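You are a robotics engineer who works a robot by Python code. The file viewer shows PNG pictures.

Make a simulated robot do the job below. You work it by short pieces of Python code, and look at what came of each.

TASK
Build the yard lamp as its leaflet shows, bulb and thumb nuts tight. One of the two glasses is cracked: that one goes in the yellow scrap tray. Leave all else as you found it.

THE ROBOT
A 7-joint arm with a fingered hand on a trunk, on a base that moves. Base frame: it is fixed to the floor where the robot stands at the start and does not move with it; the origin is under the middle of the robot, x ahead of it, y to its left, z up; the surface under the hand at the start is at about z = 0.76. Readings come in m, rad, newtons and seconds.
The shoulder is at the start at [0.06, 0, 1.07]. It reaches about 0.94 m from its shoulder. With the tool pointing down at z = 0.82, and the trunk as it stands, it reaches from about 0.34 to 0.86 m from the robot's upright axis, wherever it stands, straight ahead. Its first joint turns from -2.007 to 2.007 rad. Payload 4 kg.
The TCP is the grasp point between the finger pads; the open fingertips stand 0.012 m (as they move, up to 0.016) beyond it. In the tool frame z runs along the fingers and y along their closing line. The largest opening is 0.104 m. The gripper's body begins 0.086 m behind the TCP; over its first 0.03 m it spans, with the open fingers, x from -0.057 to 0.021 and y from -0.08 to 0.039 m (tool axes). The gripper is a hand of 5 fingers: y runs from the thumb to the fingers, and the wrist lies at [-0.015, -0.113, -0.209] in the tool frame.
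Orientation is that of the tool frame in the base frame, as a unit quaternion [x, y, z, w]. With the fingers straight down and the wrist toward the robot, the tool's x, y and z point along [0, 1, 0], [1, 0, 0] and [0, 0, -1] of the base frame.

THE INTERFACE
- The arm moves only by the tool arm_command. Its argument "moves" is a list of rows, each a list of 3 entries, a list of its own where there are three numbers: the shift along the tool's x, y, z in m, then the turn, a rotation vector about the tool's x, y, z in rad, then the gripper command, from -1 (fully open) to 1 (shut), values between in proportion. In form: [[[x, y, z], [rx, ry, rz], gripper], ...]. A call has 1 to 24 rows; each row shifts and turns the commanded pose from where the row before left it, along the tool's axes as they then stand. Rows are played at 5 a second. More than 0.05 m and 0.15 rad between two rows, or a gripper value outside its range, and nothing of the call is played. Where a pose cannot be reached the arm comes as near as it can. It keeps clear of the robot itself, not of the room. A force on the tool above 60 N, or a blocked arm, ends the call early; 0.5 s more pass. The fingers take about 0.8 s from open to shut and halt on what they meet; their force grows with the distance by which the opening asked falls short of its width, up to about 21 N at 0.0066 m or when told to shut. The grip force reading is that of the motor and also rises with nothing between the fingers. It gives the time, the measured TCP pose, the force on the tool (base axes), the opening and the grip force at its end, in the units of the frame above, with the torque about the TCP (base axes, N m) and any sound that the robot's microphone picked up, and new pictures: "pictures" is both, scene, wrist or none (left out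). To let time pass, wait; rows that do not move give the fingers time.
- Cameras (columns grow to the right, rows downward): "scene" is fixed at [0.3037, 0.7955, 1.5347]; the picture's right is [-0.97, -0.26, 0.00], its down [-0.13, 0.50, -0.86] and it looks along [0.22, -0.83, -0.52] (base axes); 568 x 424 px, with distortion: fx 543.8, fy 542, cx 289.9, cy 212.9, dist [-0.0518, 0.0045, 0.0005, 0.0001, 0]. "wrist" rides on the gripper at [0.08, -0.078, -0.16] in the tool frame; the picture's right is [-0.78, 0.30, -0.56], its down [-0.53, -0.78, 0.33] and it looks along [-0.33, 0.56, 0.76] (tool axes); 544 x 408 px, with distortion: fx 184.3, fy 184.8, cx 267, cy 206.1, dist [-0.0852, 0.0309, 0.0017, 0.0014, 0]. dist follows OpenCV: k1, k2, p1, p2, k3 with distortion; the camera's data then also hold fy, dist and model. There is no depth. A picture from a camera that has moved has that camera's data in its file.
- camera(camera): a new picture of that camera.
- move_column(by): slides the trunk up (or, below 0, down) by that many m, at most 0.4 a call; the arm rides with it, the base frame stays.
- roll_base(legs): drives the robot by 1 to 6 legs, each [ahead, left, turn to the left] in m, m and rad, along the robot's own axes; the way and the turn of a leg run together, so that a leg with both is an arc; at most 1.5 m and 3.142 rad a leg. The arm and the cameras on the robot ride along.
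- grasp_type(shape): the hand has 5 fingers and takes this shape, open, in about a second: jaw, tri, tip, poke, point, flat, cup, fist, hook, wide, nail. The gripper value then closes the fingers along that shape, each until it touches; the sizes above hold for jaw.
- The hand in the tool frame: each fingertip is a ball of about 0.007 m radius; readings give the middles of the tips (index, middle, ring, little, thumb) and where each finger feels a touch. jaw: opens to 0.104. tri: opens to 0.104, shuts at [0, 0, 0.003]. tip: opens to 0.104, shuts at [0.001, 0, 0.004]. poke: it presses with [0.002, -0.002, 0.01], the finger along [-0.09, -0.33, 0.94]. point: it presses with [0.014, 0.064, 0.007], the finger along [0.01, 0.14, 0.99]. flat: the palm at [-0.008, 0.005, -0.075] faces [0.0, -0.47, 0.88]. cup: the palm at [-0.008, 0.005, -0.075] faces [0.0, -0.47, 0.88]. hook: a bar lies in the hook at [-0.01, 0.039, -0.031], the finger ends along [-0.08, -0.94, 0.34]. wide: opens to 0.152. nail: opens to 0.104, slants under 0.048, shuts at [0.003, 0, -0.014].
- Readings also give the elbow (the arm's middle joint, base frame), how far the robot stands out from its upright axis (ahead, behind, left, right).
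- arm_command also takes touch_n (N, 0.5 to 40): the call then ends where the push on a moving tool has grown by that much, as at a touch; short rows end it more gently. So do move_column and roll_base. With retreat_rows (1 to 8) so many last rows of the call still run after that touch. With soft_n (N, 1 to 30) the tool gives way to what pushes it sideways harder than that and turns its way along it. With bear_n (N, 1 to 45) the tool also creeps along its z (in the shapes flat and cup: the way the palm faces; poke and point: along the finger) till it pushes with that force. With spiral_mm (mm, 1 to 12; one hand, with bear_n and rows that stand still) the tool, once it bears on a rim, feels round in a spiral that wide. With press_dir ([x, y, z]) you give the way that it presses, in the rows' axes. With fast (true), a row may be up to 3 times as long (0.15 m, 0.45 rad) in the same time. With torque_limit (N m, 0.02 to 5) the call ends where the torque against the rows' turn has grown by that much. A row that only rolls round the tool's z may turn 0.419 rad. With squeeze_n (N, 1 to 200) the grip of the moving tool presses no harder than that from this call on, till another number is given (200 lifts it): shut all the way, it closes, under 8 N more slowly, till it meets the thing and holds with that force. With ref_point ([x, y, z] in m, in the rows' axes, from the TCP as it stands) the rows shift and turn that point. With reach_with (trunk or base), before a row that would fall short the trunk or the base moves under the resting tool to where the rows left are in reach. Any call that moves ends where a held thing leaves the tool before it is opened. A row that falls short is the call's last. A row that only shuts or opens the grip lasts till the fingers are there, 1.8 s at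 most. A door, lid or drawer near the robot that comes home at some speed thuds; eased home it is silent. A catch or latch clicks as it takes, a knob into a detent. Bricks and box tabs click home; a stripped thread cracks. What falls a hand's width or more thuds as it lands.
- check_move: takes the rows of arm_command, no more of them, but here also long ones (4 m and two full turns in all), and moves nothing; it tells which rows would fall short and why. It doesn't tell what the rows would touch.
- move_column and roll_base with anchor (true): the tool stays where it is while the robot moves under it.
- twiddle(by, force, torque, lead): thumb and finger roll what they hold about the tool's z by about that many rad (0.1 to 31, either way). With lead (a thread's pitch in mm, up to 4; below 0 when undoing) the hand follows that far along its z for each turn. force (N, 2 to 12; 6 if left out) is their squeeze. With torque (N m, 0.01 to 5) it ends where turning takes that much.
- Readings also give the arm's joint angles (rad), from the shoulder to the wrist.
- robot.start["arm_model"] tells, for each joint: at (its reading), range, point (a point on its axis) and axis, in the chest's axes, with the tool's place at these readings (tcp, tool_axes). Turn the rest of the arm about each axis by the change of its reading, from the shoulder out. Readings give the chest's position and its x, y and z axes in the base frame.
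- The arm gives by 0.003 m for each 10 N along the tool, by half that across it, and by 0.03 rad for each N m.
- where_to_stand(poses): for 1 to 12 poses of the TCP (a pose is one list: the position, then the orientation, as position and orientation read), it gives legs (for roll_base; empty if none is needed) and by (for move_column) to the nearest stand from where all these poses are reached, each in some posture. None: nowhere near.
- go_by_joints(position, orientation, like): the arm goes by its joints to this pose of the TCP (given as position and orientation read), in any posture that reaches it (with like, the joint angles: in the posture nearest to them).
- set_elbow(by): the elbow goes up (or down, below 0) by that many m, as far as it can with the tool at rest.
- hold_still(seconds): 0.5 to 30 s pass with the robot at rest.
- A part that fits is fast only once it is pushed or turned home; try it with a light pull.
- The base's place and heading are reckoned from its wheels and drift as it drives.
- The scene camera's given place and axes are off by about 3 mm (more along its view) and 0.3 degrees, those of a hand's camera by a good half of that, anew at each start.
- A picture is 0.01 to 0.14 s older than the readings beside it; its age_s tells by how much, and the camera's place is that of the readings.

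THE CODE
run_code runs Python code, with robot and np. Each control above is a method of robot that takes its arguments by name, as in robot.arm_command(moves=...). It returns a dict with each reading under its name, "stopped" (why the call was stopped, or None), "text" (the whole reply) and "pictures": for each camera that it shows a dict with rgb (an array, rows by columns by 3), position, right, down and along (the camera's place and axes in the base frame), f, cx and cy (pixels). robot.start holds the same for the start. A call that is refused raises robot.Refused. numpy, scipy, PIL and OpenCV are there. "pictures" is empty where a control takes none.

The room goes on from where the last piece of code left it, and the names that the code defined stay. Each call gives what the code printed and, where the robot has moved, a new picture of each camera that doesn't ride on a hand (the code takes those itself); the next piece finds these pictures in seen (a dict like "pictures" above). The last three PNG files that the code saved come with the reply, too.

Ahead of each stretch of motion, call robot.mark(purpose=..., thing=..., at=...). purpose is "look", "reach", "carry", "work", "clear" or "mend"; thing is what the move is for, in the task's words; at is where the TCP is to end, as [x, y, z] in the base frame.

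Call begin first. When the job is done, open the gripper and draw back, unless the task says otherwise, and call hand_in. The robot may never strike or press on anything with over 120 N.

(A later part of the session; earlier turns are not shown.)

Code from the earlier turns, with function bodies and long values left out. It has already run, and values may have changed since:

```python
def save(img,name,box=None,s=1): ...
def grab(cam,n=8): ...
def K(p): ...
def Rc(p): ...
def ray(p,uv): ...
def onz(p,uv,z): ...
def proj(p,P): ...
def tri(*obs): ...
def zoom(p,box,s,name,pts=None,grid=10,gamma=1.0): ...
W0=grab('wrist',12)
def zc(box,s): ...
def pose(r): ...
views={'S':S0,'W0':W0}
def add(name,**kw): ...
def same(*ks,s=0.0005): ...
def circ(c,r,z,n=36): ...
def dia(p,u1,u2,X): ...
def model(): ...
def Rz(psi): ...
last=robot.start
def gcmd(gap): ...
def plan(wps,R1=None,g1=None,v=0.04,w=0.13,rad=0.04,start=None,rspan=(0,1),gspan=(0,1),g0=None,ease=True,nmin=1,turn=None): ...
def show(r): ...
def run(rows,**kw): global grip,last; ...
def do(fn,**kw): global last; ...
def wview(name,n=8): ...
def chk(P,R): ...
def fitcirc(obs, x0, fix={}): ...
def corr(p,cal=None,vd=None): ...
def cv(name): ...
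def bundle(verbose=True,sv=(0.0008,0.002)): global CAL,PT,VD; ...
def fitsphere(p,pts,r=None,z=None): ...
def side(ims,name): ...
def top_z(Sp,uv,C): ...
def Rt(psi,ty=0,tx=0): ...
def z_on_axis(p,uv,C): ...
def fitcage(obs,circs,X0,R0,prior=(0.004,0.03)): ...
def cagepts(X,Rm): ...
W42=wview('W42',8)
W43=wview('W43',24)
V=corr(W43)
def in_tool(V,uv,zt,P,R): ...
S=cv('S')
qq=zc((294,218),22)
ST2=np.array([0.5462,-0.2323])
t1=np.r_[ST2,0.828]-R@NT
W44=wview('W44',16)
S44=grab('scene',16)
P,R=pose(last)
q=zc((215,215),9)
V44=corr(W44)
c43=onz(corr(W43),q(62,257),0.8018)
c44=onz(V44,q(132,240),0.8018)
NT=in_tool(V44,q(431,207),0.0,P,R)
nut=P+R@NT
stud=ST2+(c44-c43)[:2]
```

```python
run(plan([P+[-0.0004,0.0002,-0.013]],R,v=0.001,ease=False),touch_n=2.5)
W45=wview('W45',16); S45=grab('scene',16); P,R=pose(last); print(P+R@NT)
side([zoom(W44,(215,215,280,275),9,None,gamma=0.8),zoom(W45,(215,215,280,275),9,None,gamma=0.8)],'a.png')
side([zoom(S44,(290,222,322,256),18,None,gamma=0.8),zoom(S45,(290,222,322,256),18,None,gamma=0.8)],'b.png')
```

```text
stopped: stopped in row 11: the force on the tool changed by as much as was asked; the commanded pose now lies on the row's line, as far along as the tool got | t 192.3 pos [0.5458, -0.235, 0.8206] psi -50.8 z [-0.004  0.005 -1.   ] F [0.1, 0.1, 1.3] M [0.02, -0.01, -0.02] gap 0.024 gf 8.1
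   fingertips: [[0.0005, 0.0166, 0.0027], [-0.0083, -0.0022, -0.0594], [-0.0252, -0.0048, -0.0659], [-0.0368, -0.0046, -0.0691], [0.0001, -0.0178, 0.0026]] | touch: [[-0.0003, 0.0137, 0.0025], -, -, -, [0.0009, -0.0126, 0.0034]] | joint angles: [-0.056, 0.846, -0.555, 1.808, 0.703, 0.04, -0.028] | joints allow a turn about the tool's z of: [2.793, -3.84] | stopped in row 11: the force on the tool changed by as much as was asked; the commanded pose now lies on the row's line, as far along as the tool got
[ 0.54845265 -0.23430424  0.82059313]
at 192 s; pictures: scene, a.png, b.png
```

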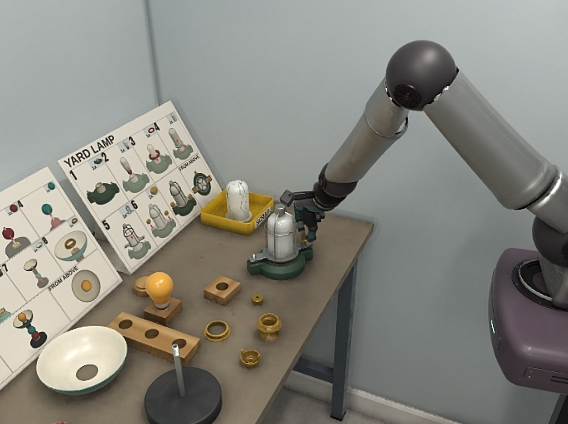

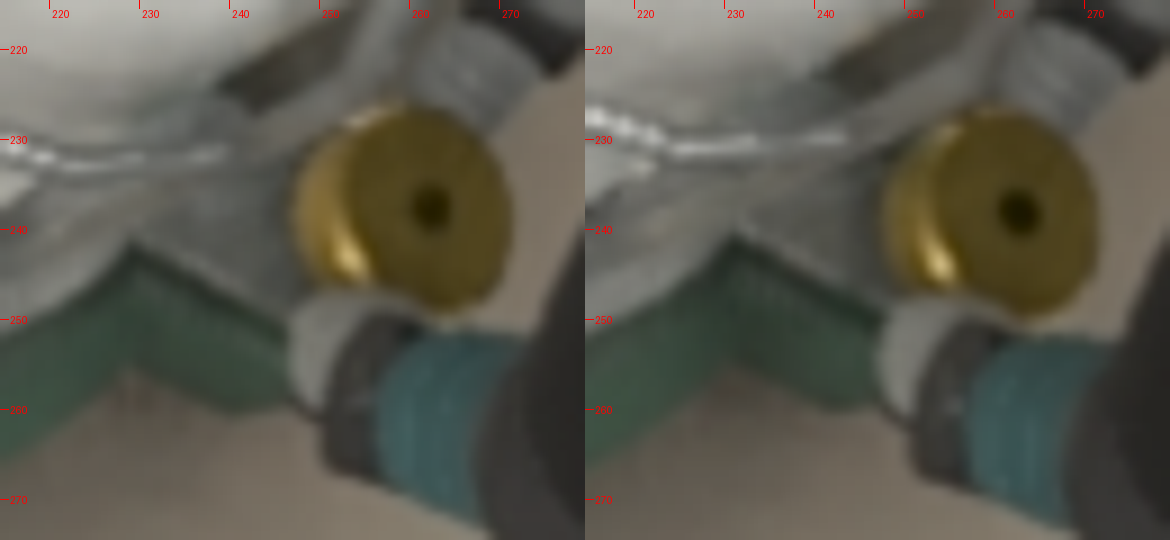

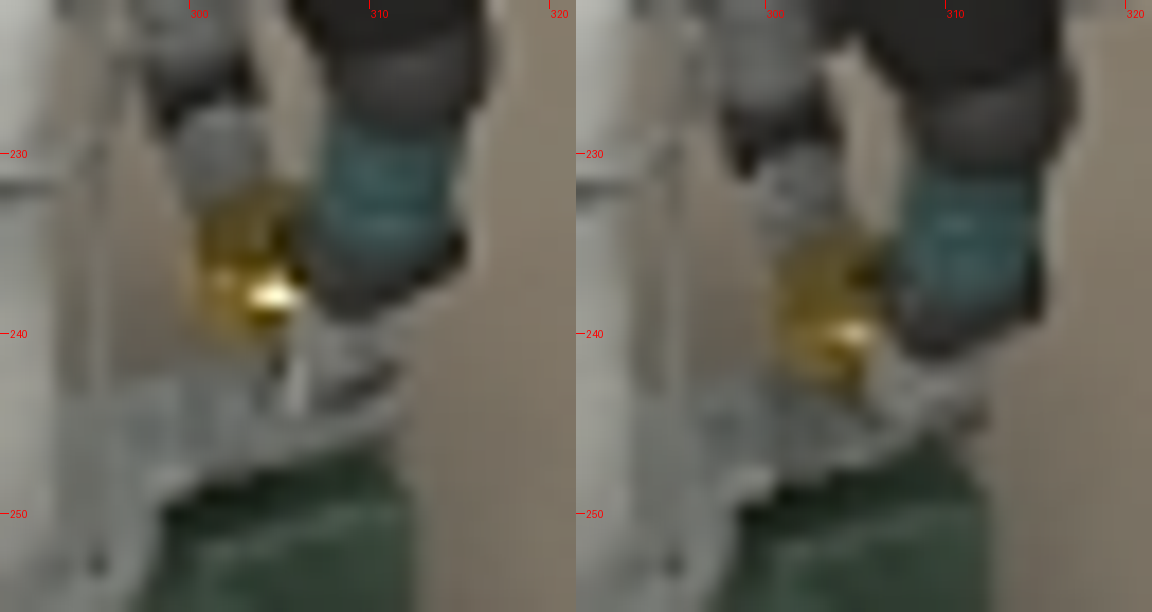

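```python
robot.mark(purpose='work',thing='thumb nut',at=[*ST2,0.813])
do(robot.twiddle,by=6.3,force=5,lead=1.5); grip=gcmd(last['finger_gap'])
W46=wview('W46',16); S46=grab('scene',16); P,R=pose(last)
side([zoom(W45,(215,215,280,275),9,None,gamma=0.8),zoom(W46,(215,215,280,275),9,None,gamma=0.8)],'a.png')
side([zoom(S45,(290,222,322,256),18,None,gamma=0.8),zoom(S46,(290,222,322,256),18,None,gamma=0.8)],'b.png')
```

```text
stopped: None | t 212.8 pos [0.546, -0.235, 0.8188] psi -50.8 z [-0.003  0.003 -1.   ] F [-0.7, -0.3, -0.9] M [0.03, 0.01, -0.03] gap 0.0312 gf 0.0
   fingertips: [[0.0038, 0.0205, 0.0036], [-0.0074, -0.0016, -0.0511], [-0.0251, -0.0043, -0.0588], [-0.0375, -0.005, -0.065], [-0.0044, -0.0216, 0.0029]] | joint angles: [-0.052, 0.85, -0.55, 1.808, 0.703, 0.037, -0.028] | fingers rolled: 6.266 | strokes: 10
at 213 s; pictures: scene, a.png, b.png
```

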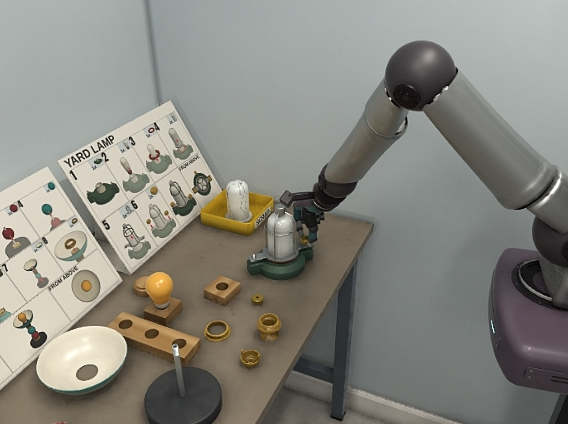

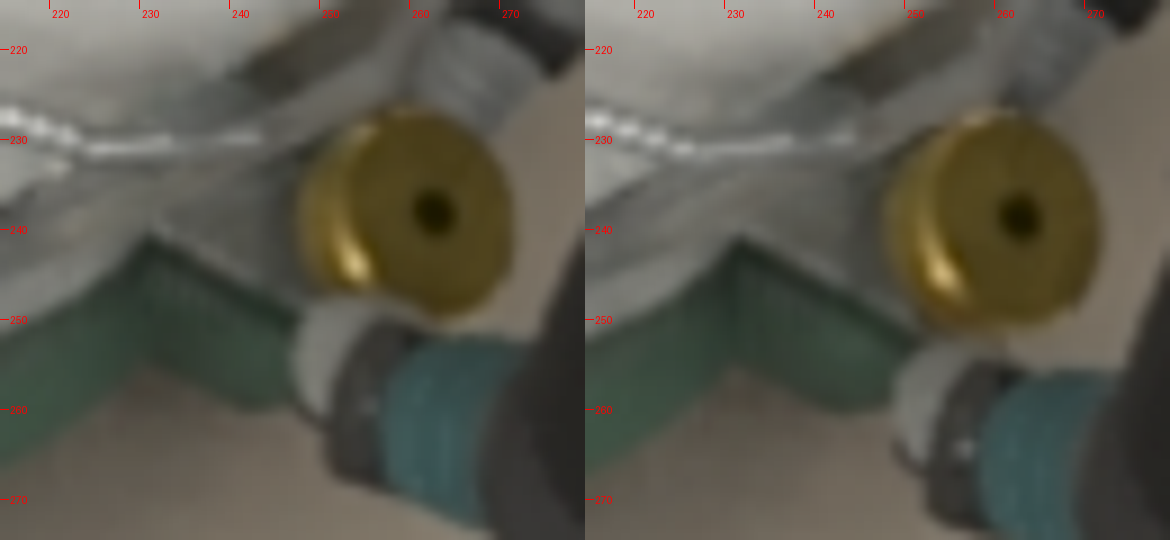

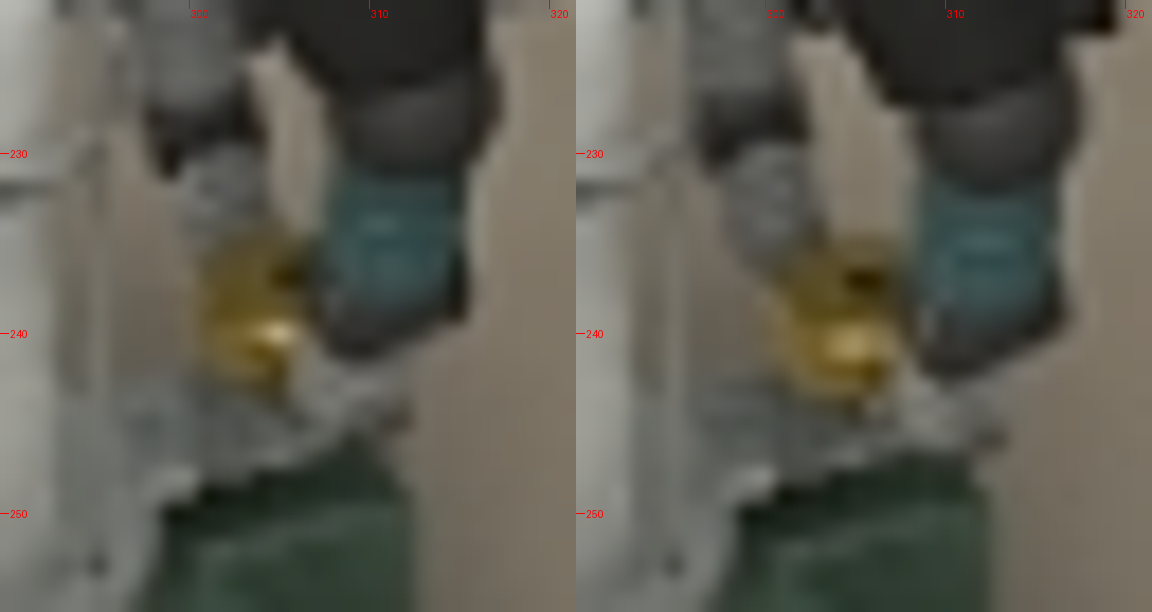

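```python
do(robot.twiddle,by=12.6,force=7,lead=1.5); grip=gcmd(last['finger_gap'])
W47=wview('W47',16); S47=grab('scene',16); P,R=pose(last)
side([zoom(W46,(215,215,280,275),9,None,gamma=0.8),zoom(W47,(215,215,280,275),9,None,gamma=0.8)],'a.png')
side([zoom(S46,(290,222,322,256),18,None,gamma=0.8),zoom(S47,(290,222,322,256),18,None,gamma=0.8)],'b.png')
```

```text
stopped: None | t 249.2 pos [0.5458, -0.2346, 0.8167] psi -50.8 z [-0.003  0.003 -1.   ] F [0.6, -0.3, 0.4] M [-0.01, -0.04, 0.01] gap 0.0282 gf 0.0
   mean force: [-0.95, 0.18, 0.11] | fingertips: [[0.0057, 0.0211, 0.004], [-0.0079, -0.0026, -0.0524], [-0.0254, -0.0057, -0.0593], [-0.0368, -0.0075, -0.065], [-0.0061, -0.0219, 0.0024]] | joint angles: [-0.047, 0.855, -0.541, 1.806, 0.703, 0.03, -0.028] | fingers rolled: 12.566 | strokes: 17
at 249 s; pictures: scene, a.png, b.png
```

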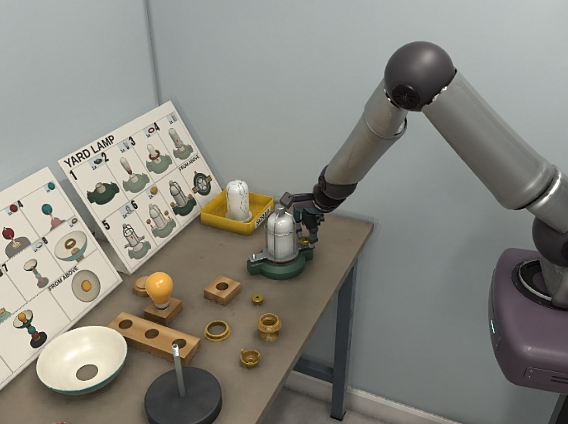

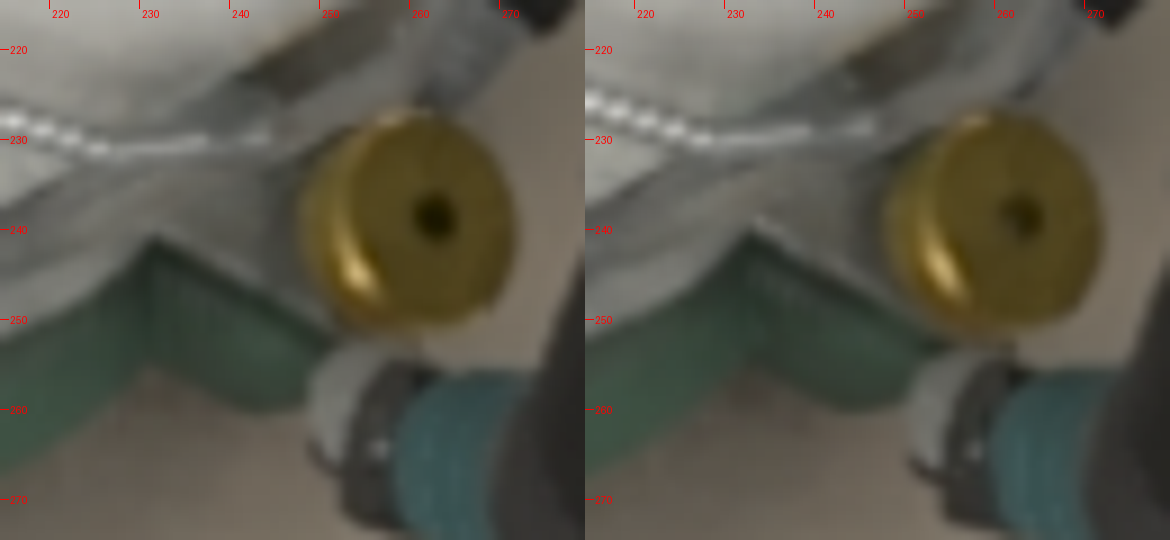

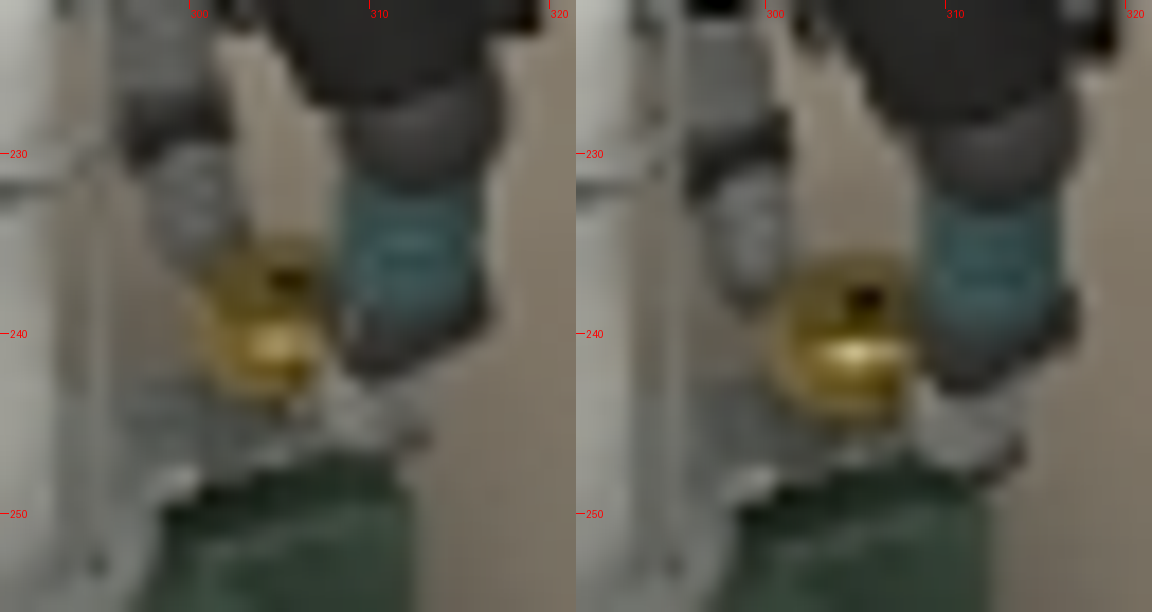

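```python
do(robot.twiddle,by=15,force=8,lead=1.25); grip=gcmd(last['finger_gap'])
W48=wview('W48',16); S48=grab('scene',16); P,R=pose(last)
side([zoom(W47,(215,215,280,275),9,None,gamma=0.8),zoom(W48,(215,215,280,275),9,None,gamma=0.8)],'a.png')
side([zoom(S47,(290,222,322,256),18,None,gamma=0.8),zoom(S48,(290,222,322,256),18,None,gamma=0.8)],'b.png')
```

```text
stopped: None | t 361.8 pos [0.553, -0.2341, 0.8237] psi -82.2 z [-0.011  0.021 -1.   ] F [-3.5, -3.7, 0.2] M [0.25, -0.15, 0.03] gap 0.0944 gf 0.0
   mean force: [-1.85, -1.88, 1.28] | fingertips: [[0.0, 0.0567, 0.0031], [-0.0083, -0.0035, -0.047], [-0.0247, -0.0065, -0.0556], [-0.0373, -0.0081, -0.0615], [0.0014, -0.0591, 0.0012]] | touch: [-, -, -, -, [0.0165, -0.0372, -0.0649]] | joint angles: [-0.384, 1.14, -0.998, 1.62, 0.55, 0.531, 0.864] | fingers rolled: 8.517 | strokes: 14
at 363 s; pictures: scene, a.png, b.png
```

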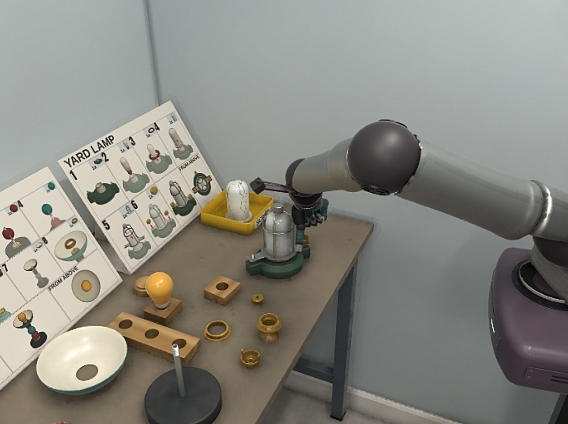

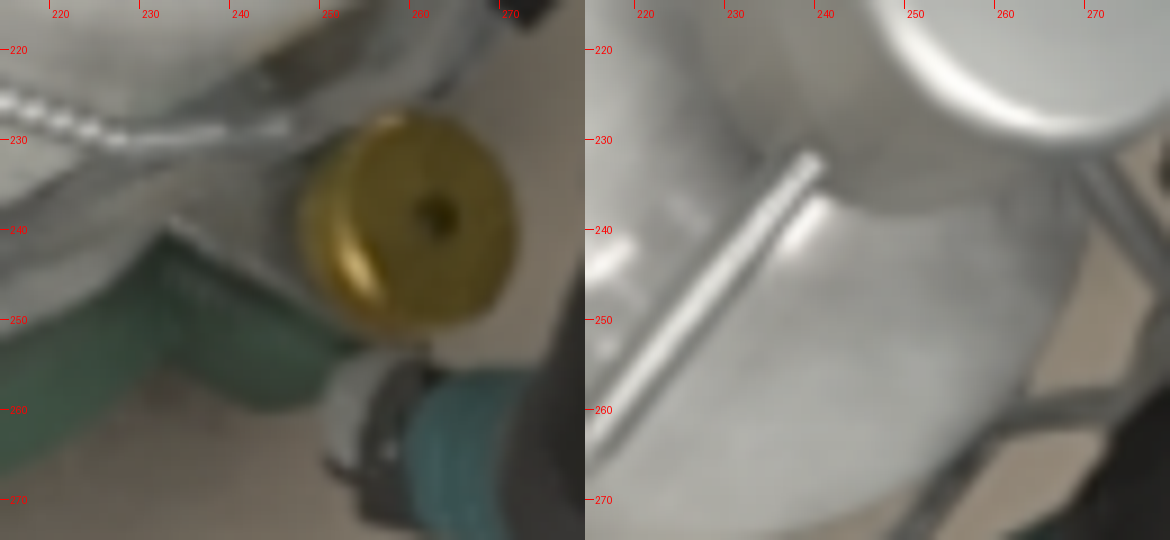

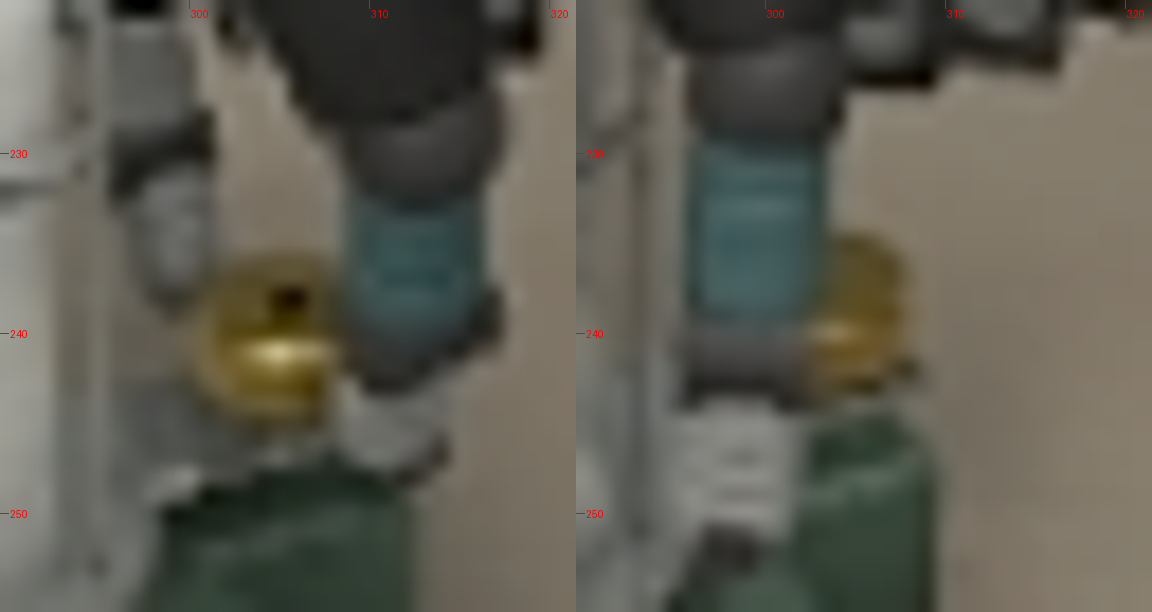

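```python
print(last['text'])
side([zoom(S47,(235,170,335,290),6,None),zoom(S48,(235,170,335,290),6,None)],'b.png')
zoom(W48,(0,0,544,408),2,'a.png',grid=50)
```

```text
t: 361.8
position: [0.553, -0.2341, 0.8237]
orientation: [0.998, 0.068, -0.005, -0.011]
wrist_force: [-3.5, -3.7, 0.2]
mean force: [-1.85, -1.88, 1.28]
moment: [0.25, -0.15, 0.03]
finger_gap: 0.0944
gripper_force: 0.0
shape: tip
fingertips: [[0.0, 0.0567, 0.0031], [-0.0083, -0.0035, -0.047], [-0.0247, -0.0065, -0.0556], [-0.0373, -0.0081, -0.0615], [0.0014, -0.0591, 0.0012]]
touch: [-, -, -, -, [0.0165, -0.0372, -0.0649]]
joint angles: [-0.384, 1.14, -0.998, 1.62, 0.55, 0.531, 0.864]
elbow: [0.3556, 0.119, 1.2167]
trunk travel left (down, up): [-0.651, 0.339]
robot x, y, heading: [-0.0017, 0.0004, -0.002]
stands out: [0.585, 0.276, 0.276, 0.3]
chest position: [0.0017, 0.0005, 1.0702]
chest axes: [[1.0, -0.0002, -0.0015], [0.0002, 1.0, -0.0002], [0.0015, 0.0002, 1.0]]
fingers rolled: 8.517
strokes: 14
at 363 s; pictures: b.png, a.png
```

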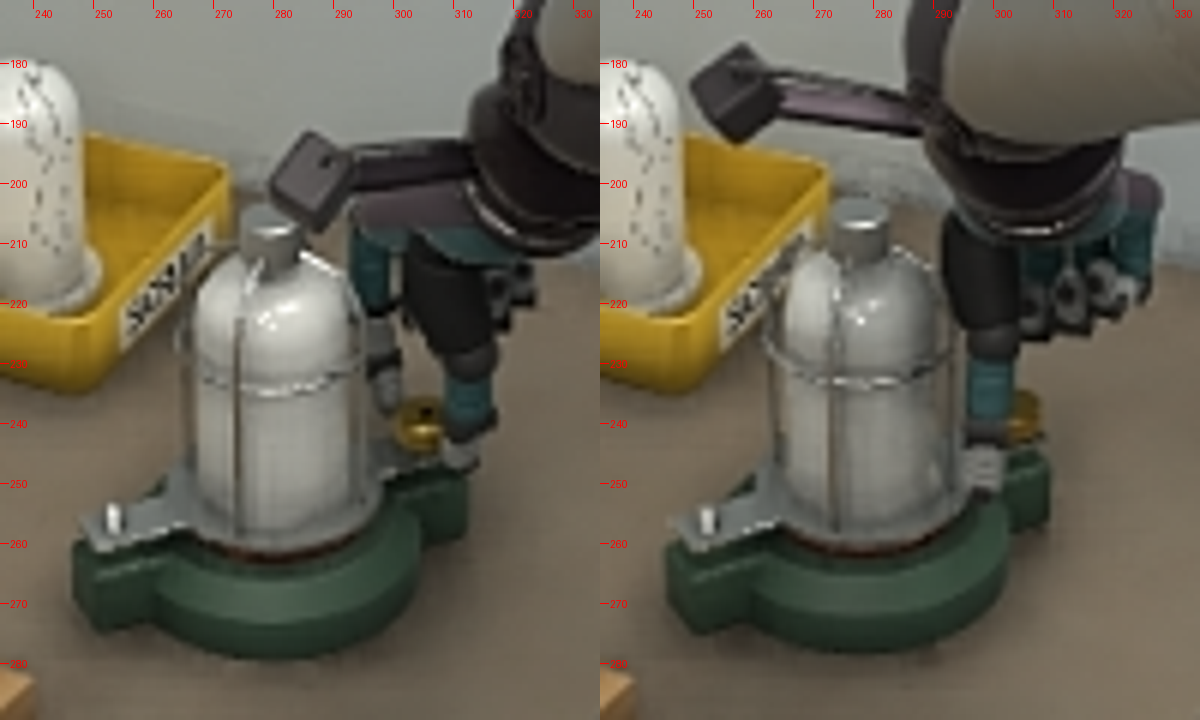

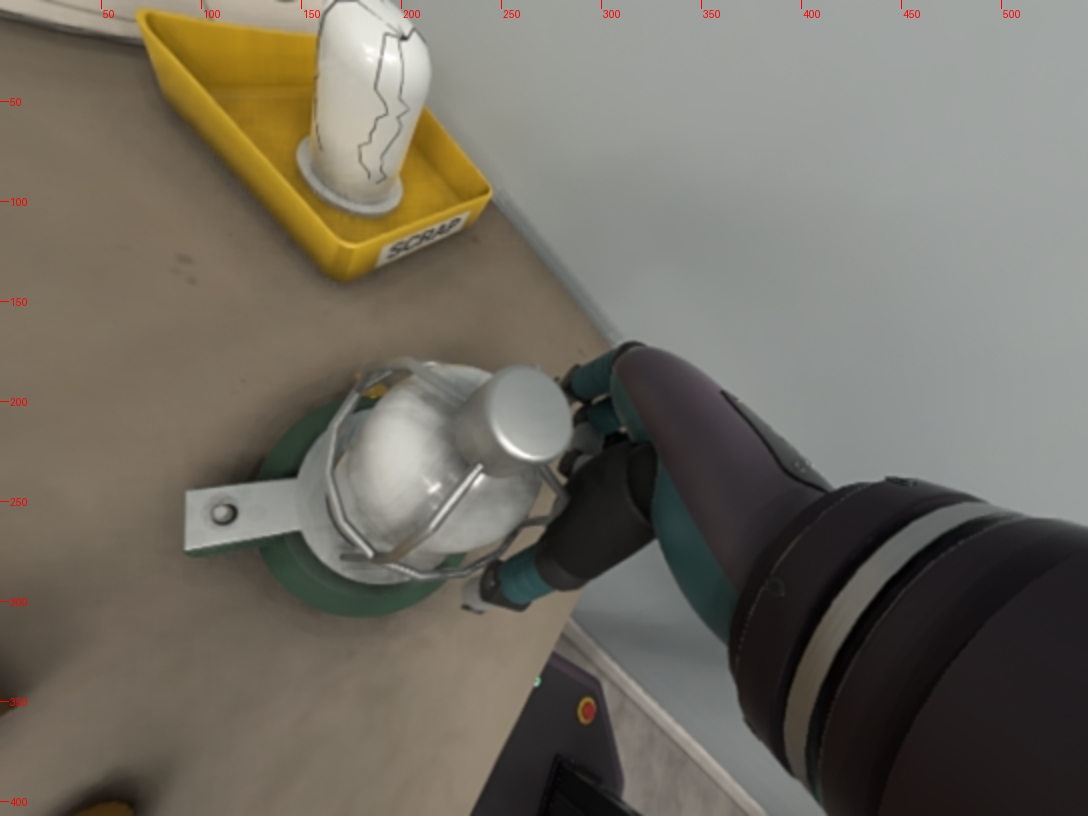

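```python
P,R=pose(last); grip=-1.0
tgt=np.array([0.5485,-0.2385,0.832])
robot.mark(purpose='mend',thing='thumb nut',at=tgt.tolist())
run(plan([tgt],Rz(-48),g1=gcmd(0.05),v=0.003,w=0.07,gspan=(0.4,1)))
W49=wview('W49',16); S49=grab('scene',16); P,R=pose(last)
zoom(W49,(170,170,300,290),8,'a.png',gamma=0.8)
zoom(S49,(235,190,325,290),11,'b.png',gamma=0.9)
```

```text
stopped: None | t 366.1 pos [0.5488, -0.2376, 0.8338] psi -47.9 z [-0.001  0.004 -1.   ] F [-0.2, 0.3, -0.6] M [0.01, -0.01, -0.01] gap 0.0494 gf 0.0
   fingertips: [[0.0, 0.0316, 0.0038], [-0.0083, -0.0035, -0.047], [-0.0247, -0.0065, -0.0556], [-0.0363, -0.0085, -0.062], [0.0002, -0.0327, 0.0017]] | joint angles: [0.014, 0.798, -0.485, 1.805, 0.347, 0.04, 0.229] | joints allow a turn about the tool's z of: [2.967, -3.84]
at 366 s; pictures: scene, a.png, b.png
```

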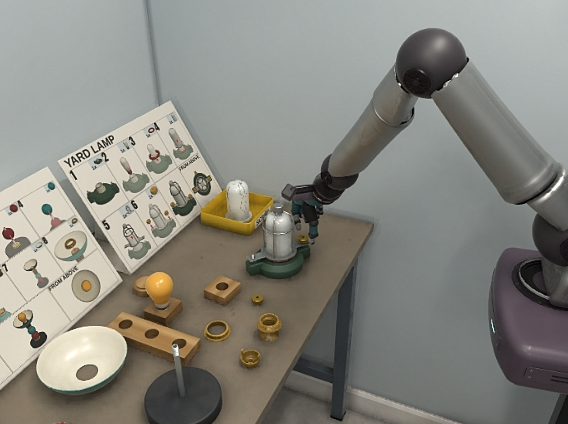

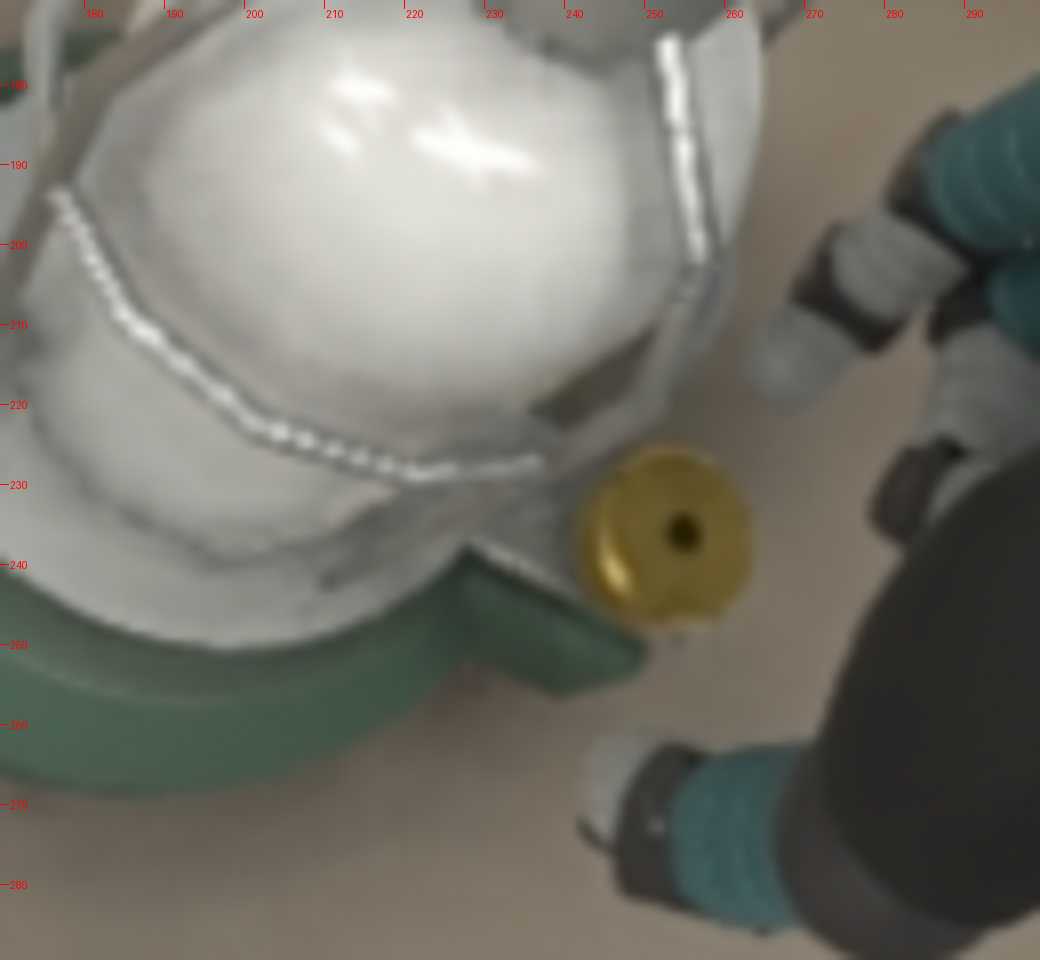

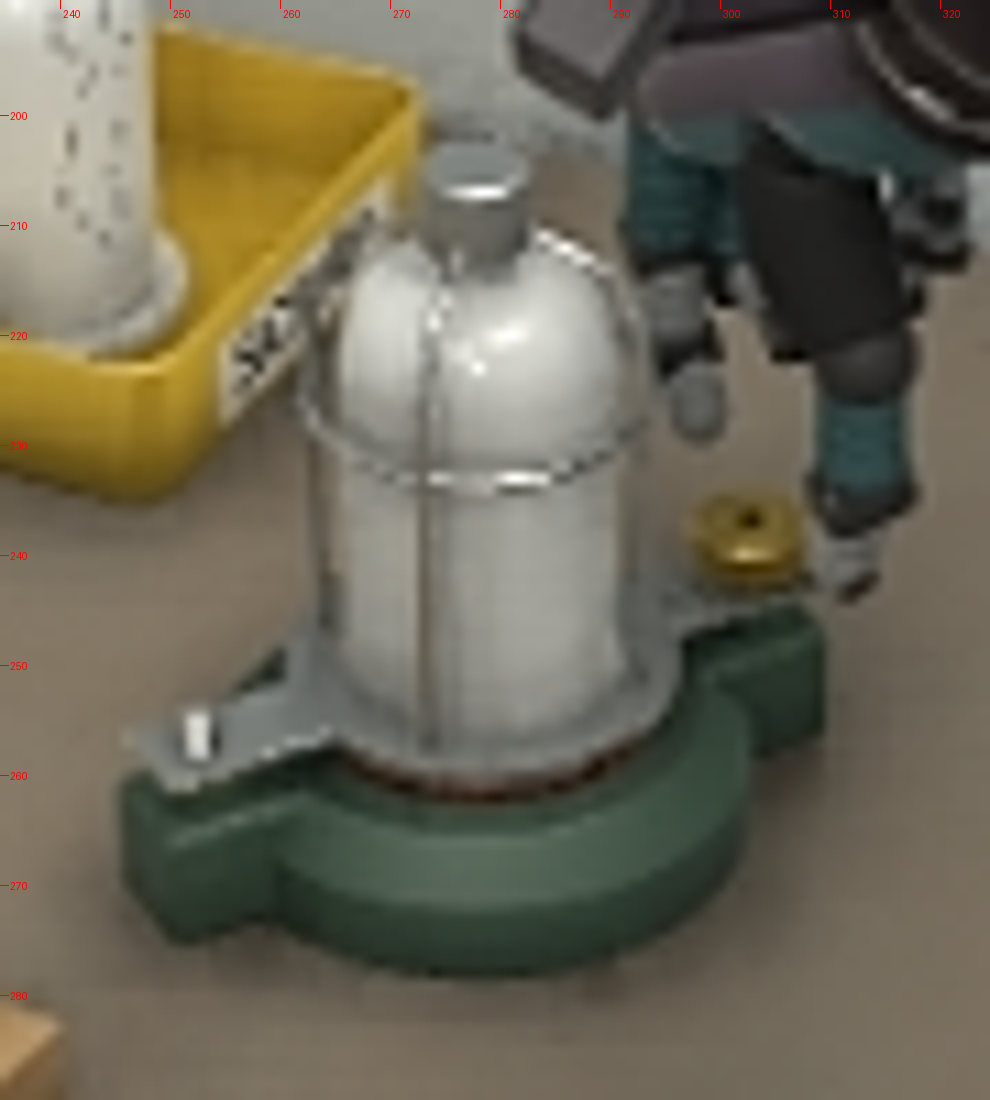

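```python
q=zc((170,170),8); qs=zc((235,190),11); V=corr(W49); S=cv('S'); P,R=pose(last)
print('nut top',tri((V,q(684,532)),(S,qs(751,520))))
print('lug corner',tri((V,q(468,540)),(S,qs(684,636))),onz(V,q(468,540),0.8018))
print('stud1 base',onz(S,qs(198,752),0.802))
def centroid(p,uv,r=3):
    img=p['rgb'].astype(float).sum(2); u,v=int(round(uv[0])),int(round(uv[1])); w=img[v-r:v+r+1,u-r:u+r+1]
    w=np.clip(np.percentile(w,60)-w,0,None)**1.5; yy,xx=np.mgrid[-r:r+1,-r:r+1]; return np.array([u+(w*xx).sum()/w.sum(),v+(w*yy).sum()/w.sum()])
for nm,p,uv in (('45',S45,(305.5,236.7)),('46',S46,(305.5,237)),('47',S47,(305.6,238)),('49',S49,(302.8,236.8))): print(nm,centroid(p,uv,2).round(2))
for nm,p,uv in (('45',W45,(262.6,238.2)),('46',W46,(262.8,238.6)),('47',W47,(263,238.5)),('49',W49,q(684,532))):
    c_=centroid(p,uv,4); print(nm,c_.round(2))
# height of nut top from its known offset to the lug corner
for nm,p,cu,nu in (('45',W45,zc((215,215),9)(150,234),(262.6,238.2)),('46',W46,zc((215,215),9)(153,235),(262.8,238.6)),('47',W47,zc((215,215),9)(166,228),(263,238.5)),('49',W49,q(468,540),q(684,532))):
    Vv=corr(p); cc=onz(Vv,cu,0.8018); nu=centroid(p,nu,4)
    print(nm,cc.round(4),[ (z,round(float(np.linalg.norm((onz(Vv,nu,z)-cc)[:2])),4)) for z in (0.812,0.816,0.82)])
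print(np.linalg.norm(c43[:2]-ST2))
side([zoom(S47,(290,226,318,258),20,None,gamma=0.8),zoom(S49,(287,225,315,257),20,None,gamma=0.8)],'b.png')
```

```text
nut top (array([ 0.5575, -0.2424,  0.8138]), [0.0003, 0.0003])
lug corner (array([ 0.5673, -0.2186,  0.7973]), [0.0009, 0.0009]) [ 0.56783033 -0.21614625  0.8018    ]
stud1 base [ 0.65144196 -0.14538601  0.802     ]
45 [306.36 237.1 ]
46 [306.21 237.58]
47 [305.88 238.54]
49 [302.58 236.67]
45 [262.81 238.15]
46 [262.88 238.8 ]
47 [263.3  238.64]
49 [255.   236.09]
45 [ 0.5595 -0.2091  0.8018] [(0.812, 0.0334), (0.816, 0.0307), (0.82, 0.0281)]
46 [ 0.5592 -0.2085  0.8018] [(0.812, 0.0326), (0.816, 0.0299), (0.82, 0.0272)]
47 [ 0.5595 -0.2093  0.8018] [(0.812, 0.0307), (0.816, 0.0281), (0.82, 0.0255)]
49 [ 0.5678 -0.2161  0.8018] [(0.812, 0.0295), (0.816, 0.0271), (0.82, 0.0248)]
0.025831504530002377
at 366 s; pictures: b.png
```

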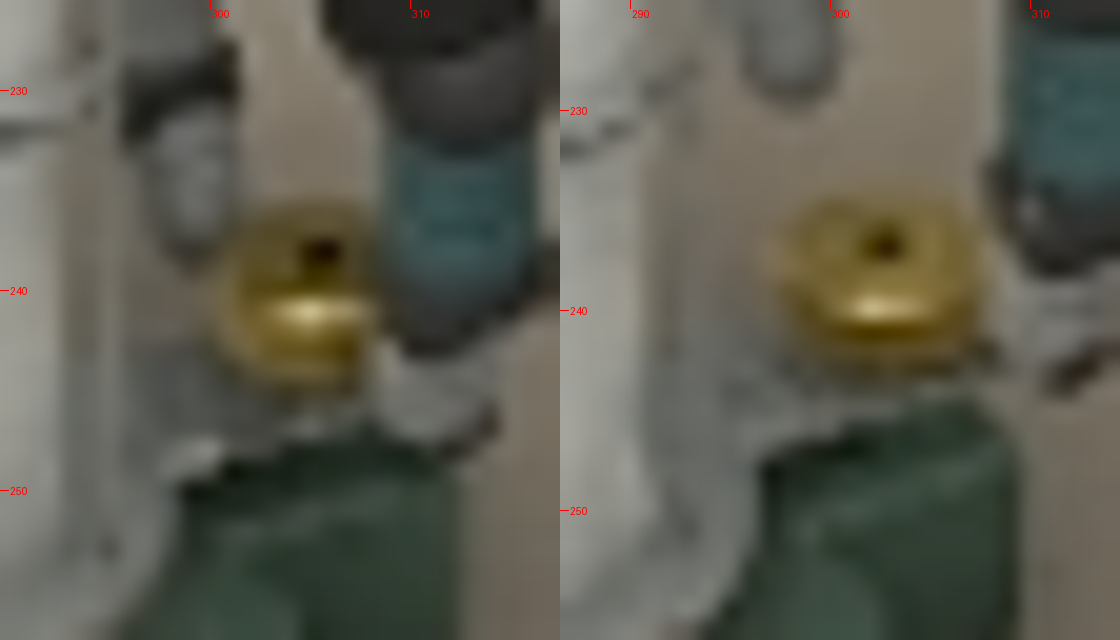

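```python
NP=onz(V,(255.0,236.09),0.8145); print(NP)
RN2=Rz(-34)
NTC=np.array([0.0027,-0.0012,0.0])
tgt=NP-RN2@NTC+[0,0,0.0003]
run(plan([[tgt[0],tgt[1],0.826],tgt],RN2,g1=gcmd(0.04),v=0.006,w=0.08,rspan=(0,0.6))); print(tgt)
W50=wview('W50',16); S50=grab('scene',8); P,R=pose(last)
zoom(W50,(215,200,290,280),11,'a.png',gamma=0.8,pts=[(263,238.5)])
zoom(S50,(255,190,325,270),11,'b.png',gamma=0.9)
c_=centroid(W50,proj(corr(W50),NP)[0],4); print(c_,in_tool(corr(W50),c_,(R.T@(NP-P))[2],P,R))
```

```text
[ 0.55720672 -0.2420597   0.8145    ]
stopped: None | t 367.9 pos [0.5565, -0.2453, 0.8138] psi -33.8 z [-0.002 -0.001 -1.   ] F [0.4, -0.2, 0.3] M [0.01, 0.0, 0.0] gap 0.0389 gf 0.0
   fingertips: [[0.0004, 0.0273, 0.0036], [-0.0083, -0.0035, -0.047], [-0.0247, -0.0065, -0.0556], [-0.0363, -0.0085, -0.062], [-0.0002, -0.0278, 0.0033]] | joint angles: [0.356, 0.794, -0.133, 1.778, 0.14, -0.066, 0.03] | joints allow a turn about the tool's z of: [3.142, -3.491]
[ 0.55669174 -0.24496913  0.8148    ]
[260.88763384 240.66755319] [ 0.00286109 -0.00111779 -0.0007043 ]
at 368 s; pictures: scene, a.png, b.png
```

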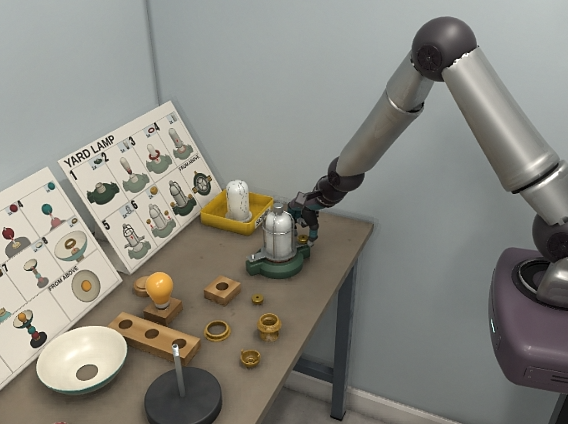

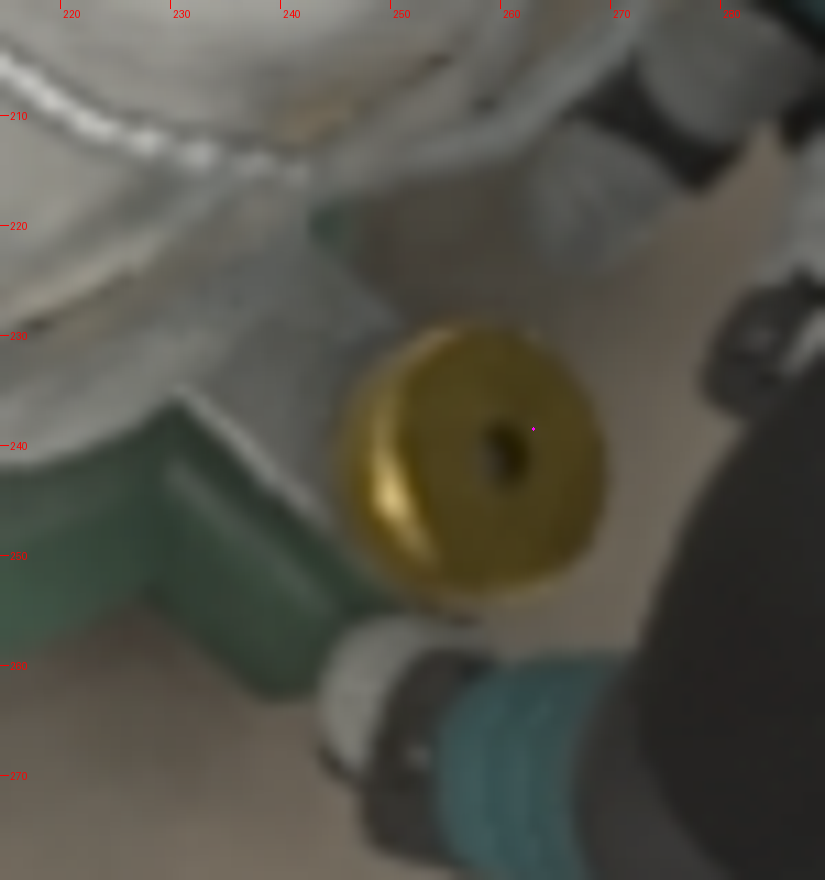

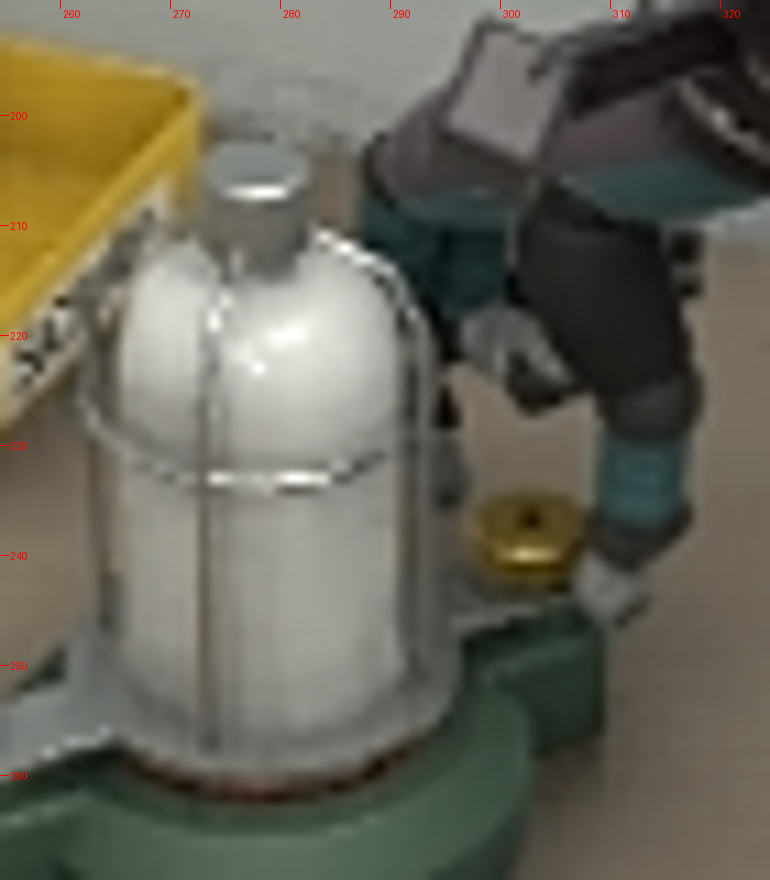

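```python
r=robot.camera(camera='wrist'); print(r['text'])
def camtool(p):
    P,R=p['tp']; return (R.T@(np.array(p['position'])-P)).round(4),(R.T@np.array(p['along'])).round(4)
for k in ['W0','W4','W5','W16','W17','W25','W26','W29','W32','W39','W40','W41','W42','W43','W44','W45','W46','W47','W49','W50']: print(k,*camtool(views[k]))
```

```text
taken
W0 [ 0.079  -0.0756 -0.1591] [-0.3338  0.5558  0.7613]
W4 [ 0.0807 -0.0756 -0.1604] [-0.3372  0.5557  0.7599]
W5 [ 0.0798 -0.0772 -0.161 ] [-0.3367  0.5544  0.7611]
W16 [ 0.0803 -0.0769 -0.1599] [-0.3339  0.5565  0.7609]
W17 [ 0.0798 -0.077  -0.1613] [-0.3339  0.556   0.7612]
W25 [ 0.0814 -0.0771 -0.1607] [-0.3321  0.5545  0.7631]
W26 [ 0.0807 -0.0774 -0.1595] [-0.3324  0.5566  0.7613]
W29 [ 0.0808 -0.077  -0.1607] [-0.3344  0.5544  0.7621]
W32 [ 0.0813 -0.0768 -0.1596] [-0.333   0.5568  0.761 ]
W39 [ 0.0813 -0.0791 -0.1618] [-0.3341  0.5535  0.7628]
W40 [ 0.0811 -0.0757 -0.1605] [-0.3341  0.554   0.7625]
W41 [ 0.0797 -0.0773 -0.1595] [-0.3333  0.5549  0.7622]
W42 [ 0.0787 -0.078  -0.1607] [-0.3333  0.5548  0.7623]
W43 [ 0.0809 -0.0797 -0.1573] [-0.3346  0.5562  0.7607]
W44 [ 0.0804 -0.0775 -0.1588] [-0.3343  0.5559  0.761 ]
W45 [ 0.0816 -0.0787 -0.1603] [-0.3341  0.5573  0.7601]
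W46 [ 0.0813 -0.0783 -0.1601] [-0.3349  0.5555  0.7611]
W47 [ 0.0809 -0.0775 -0.1589] [-0.334   0.5564  0.7607]
W49 [ 0.0821 -0.0773 -0.1611] [-0.3348  0.5563  0.7605]
W50 [ 0.0804 -0.0762 -0.1601] [-0.3332  0.5564  0.7613]
at 368 s; pictures: none, as the robot has not moved
```

```python
ks=[k for k in views if 'tp' in views[k]]
pm=np.mean([views[k]['tp'][1].T@(np.array(views[k]['position'])-views[k]['tp'][0]) for k in ks],0)
Mm=np.mean([Rc(views[k])@views[k]['tp'][1] for k in ks],0)
TC=dict(W0); TC['position']=pm; TC['right'],TC['down'],TC['along']=Mm; TC=corr(TC); print(pm.round(4))
for nm,uv in (('rolling',(263,238.5)),('gripped',(263.0,237.8)),('now',c_),('now hole',(260.4,240.8))): print(nm,onz(TC,uv,0.0).round(4))
print(centroid(W42,(263,237.6),4))
# fingertip centres seen in W50
q=zc((215,200),11); print(last['fingertips'][0],onz(TC,q(595,205),0.0036).round(4),last['fingertips'][4],onz(TC,q(395,695),0.003).round(4))
```

```text
[ 0.0807 -0.0772 -0.1602]
rolling [0.0011 0.0015 0.    ]
gripped [0.0014 0.0022 0.    ]
now [ 0.0026 -0.0019  0.    ]
now hole [ 0.0031 -0.0023  0.    ]
[263.16609971 237.47271185]
[0.0004, 0.0273, 0.0036] [0.0012 0.029  0.0036] [-0.0002, -0.0278, 0.0033] [ 0.0039 -0.0265  0.003 ]
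at 368 s; pictures: none, as the robot has not moved
```

```python
run([[[0.002,-0.004,-0.0007],[0,0,0],gcmd(0.034)],[[0,0,0],[0,0,0],gcmd(0.034)]])
W51=wview('W51',16); S51=grab('scene',16); P,R=pose(last)
c_=centroid(W51,(263,238),4); print(c_,onz(TC,c_,0.0).round(4))
side([zoom(W47,(235,210,285,275),11,None,gamma=0.8),zoom(W51,(235,210,285,275),11,None,gamma=0.8)],'a.png')
```

```text
stopped: None | t 368.6 pos [0.5548, -0.2425, 0.8142] psi -33.9 z [-0.001 -0.003 -1.   ] F [-0.1, -0.1, -0.4] M [-0.03, -0.01, -0.03] gap 0.0365 gf 0.0
   fingertips: [[0.001, 0.0239, 0.0047], [-0.0083, -0.0035, -0.047], [-0.0247, -0.0065, -0.0556], [-0.0363, -0.0085, -0.062], [0.0001, -0.0246, 0.0024]] | joint angles: [0.347, 0.789, -0.138, 1.791, 0.145, -0.073, 0.031] | joints allow a turn about the tool's z of: [3.142, -3.491]
[262.76403827 238.44048755] [0.0014 0.0014 0.    ]
at 369 s; pictures: scene, a.png
```

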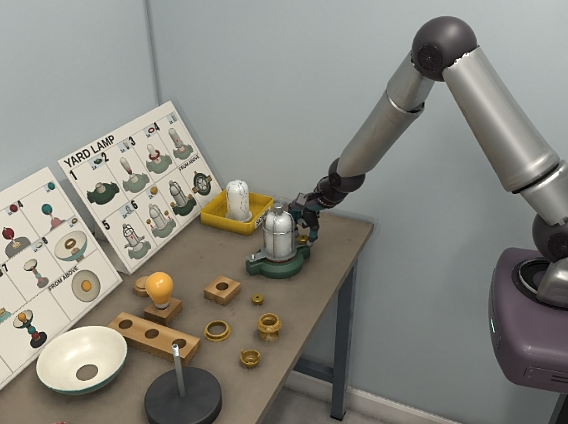

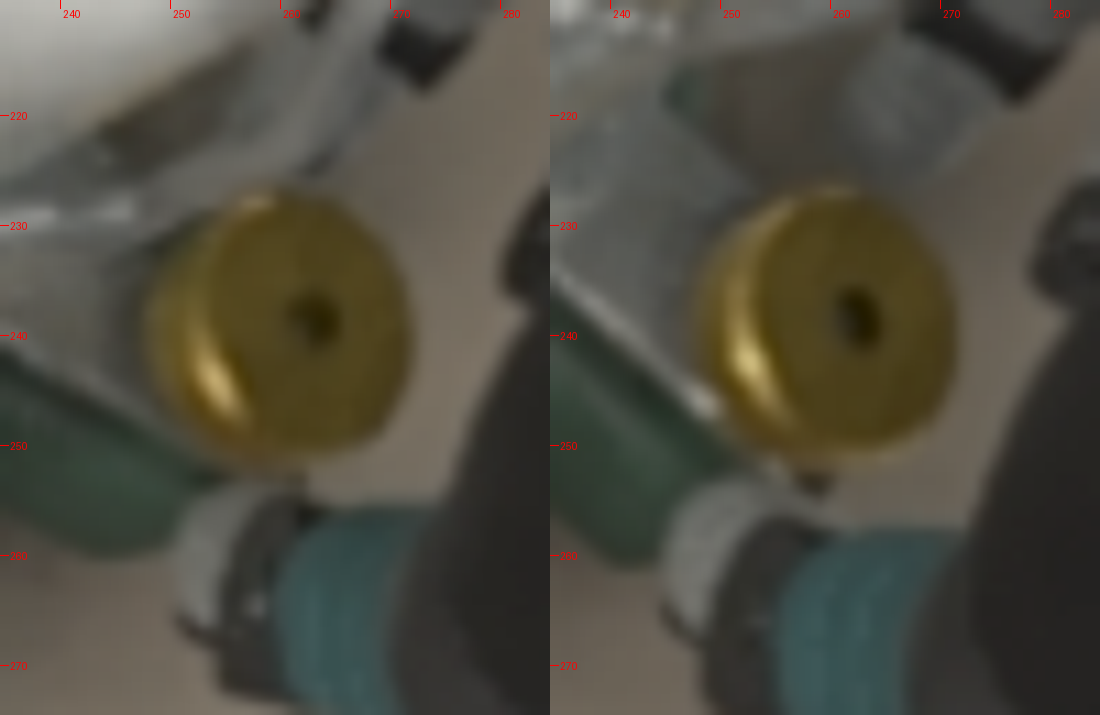

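```python
robot.mark(purpose='work',thing='thumb nut',at=P.tolist())
do(robot.twiddle,by=4,force=7); grip=gcmd(last['finger_gap'])
W52=wview('W52',16); S52=grab('scene',16); P,R=pose(last)
c_=centroid(W52,(263,238),4); print(c_,onz(TC,c_,0.0).round(4))
side([zoom(W51,(235,210,285,275),11,None,gamma=0.8),zoom(W52,(235,210,285,275),11,None,gamma=0.8)],'a.png')
print(centroid(S51,(302.6,236.7),2),centroid(S52,(302.6,236.7),2))
side([zoom(S51,(287,225,315,257),20,None,gamma=0.8),zoom(S52,(287,225,315,257),20,None,gamma=0.8)],'b.png')
```

```text
stopped: it turns too hard, or the strokes slip, at about 0.15 N m | t 376.3 pos [0.5556, -0.2416, 0.8131] psi -33.8 z [-0.001 -0.003 -1.   ] F [0.7, 0.9, -1.3] M [0.03, 0.01, 0.02] gap 0.0326 gf 0.1
   mean force: [-0.09, -0.6, 0.36] | fingertips: [[-0.0001, 0.021, 0.0038], [-0.0079, -0.0035, -0.048], [-0.0249, -0.0071, -0.0575], [-0.0374, -0.007, -0.063], [0.0008, -0.0251, 0.0027]] | touch: [-, -, -, -, [0.0018, -0.0185, 0.0037]] | joint angles: [0.347, 0.789, -0.138, 1.791, 0.145, -0.072, 0.031] | fingers rolled: 0.96 | strokes: 2 | stopped: it turns too hard, or the strokes slip, at about 0.15 N m
[260.2986967  240.55441833] [ 0.0033 -0.0021  0.    ]
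[302.81229745 236.61466031] [303.09695886 237.90000637]
at 376 s; pictures: scene, a.png, b.png
```

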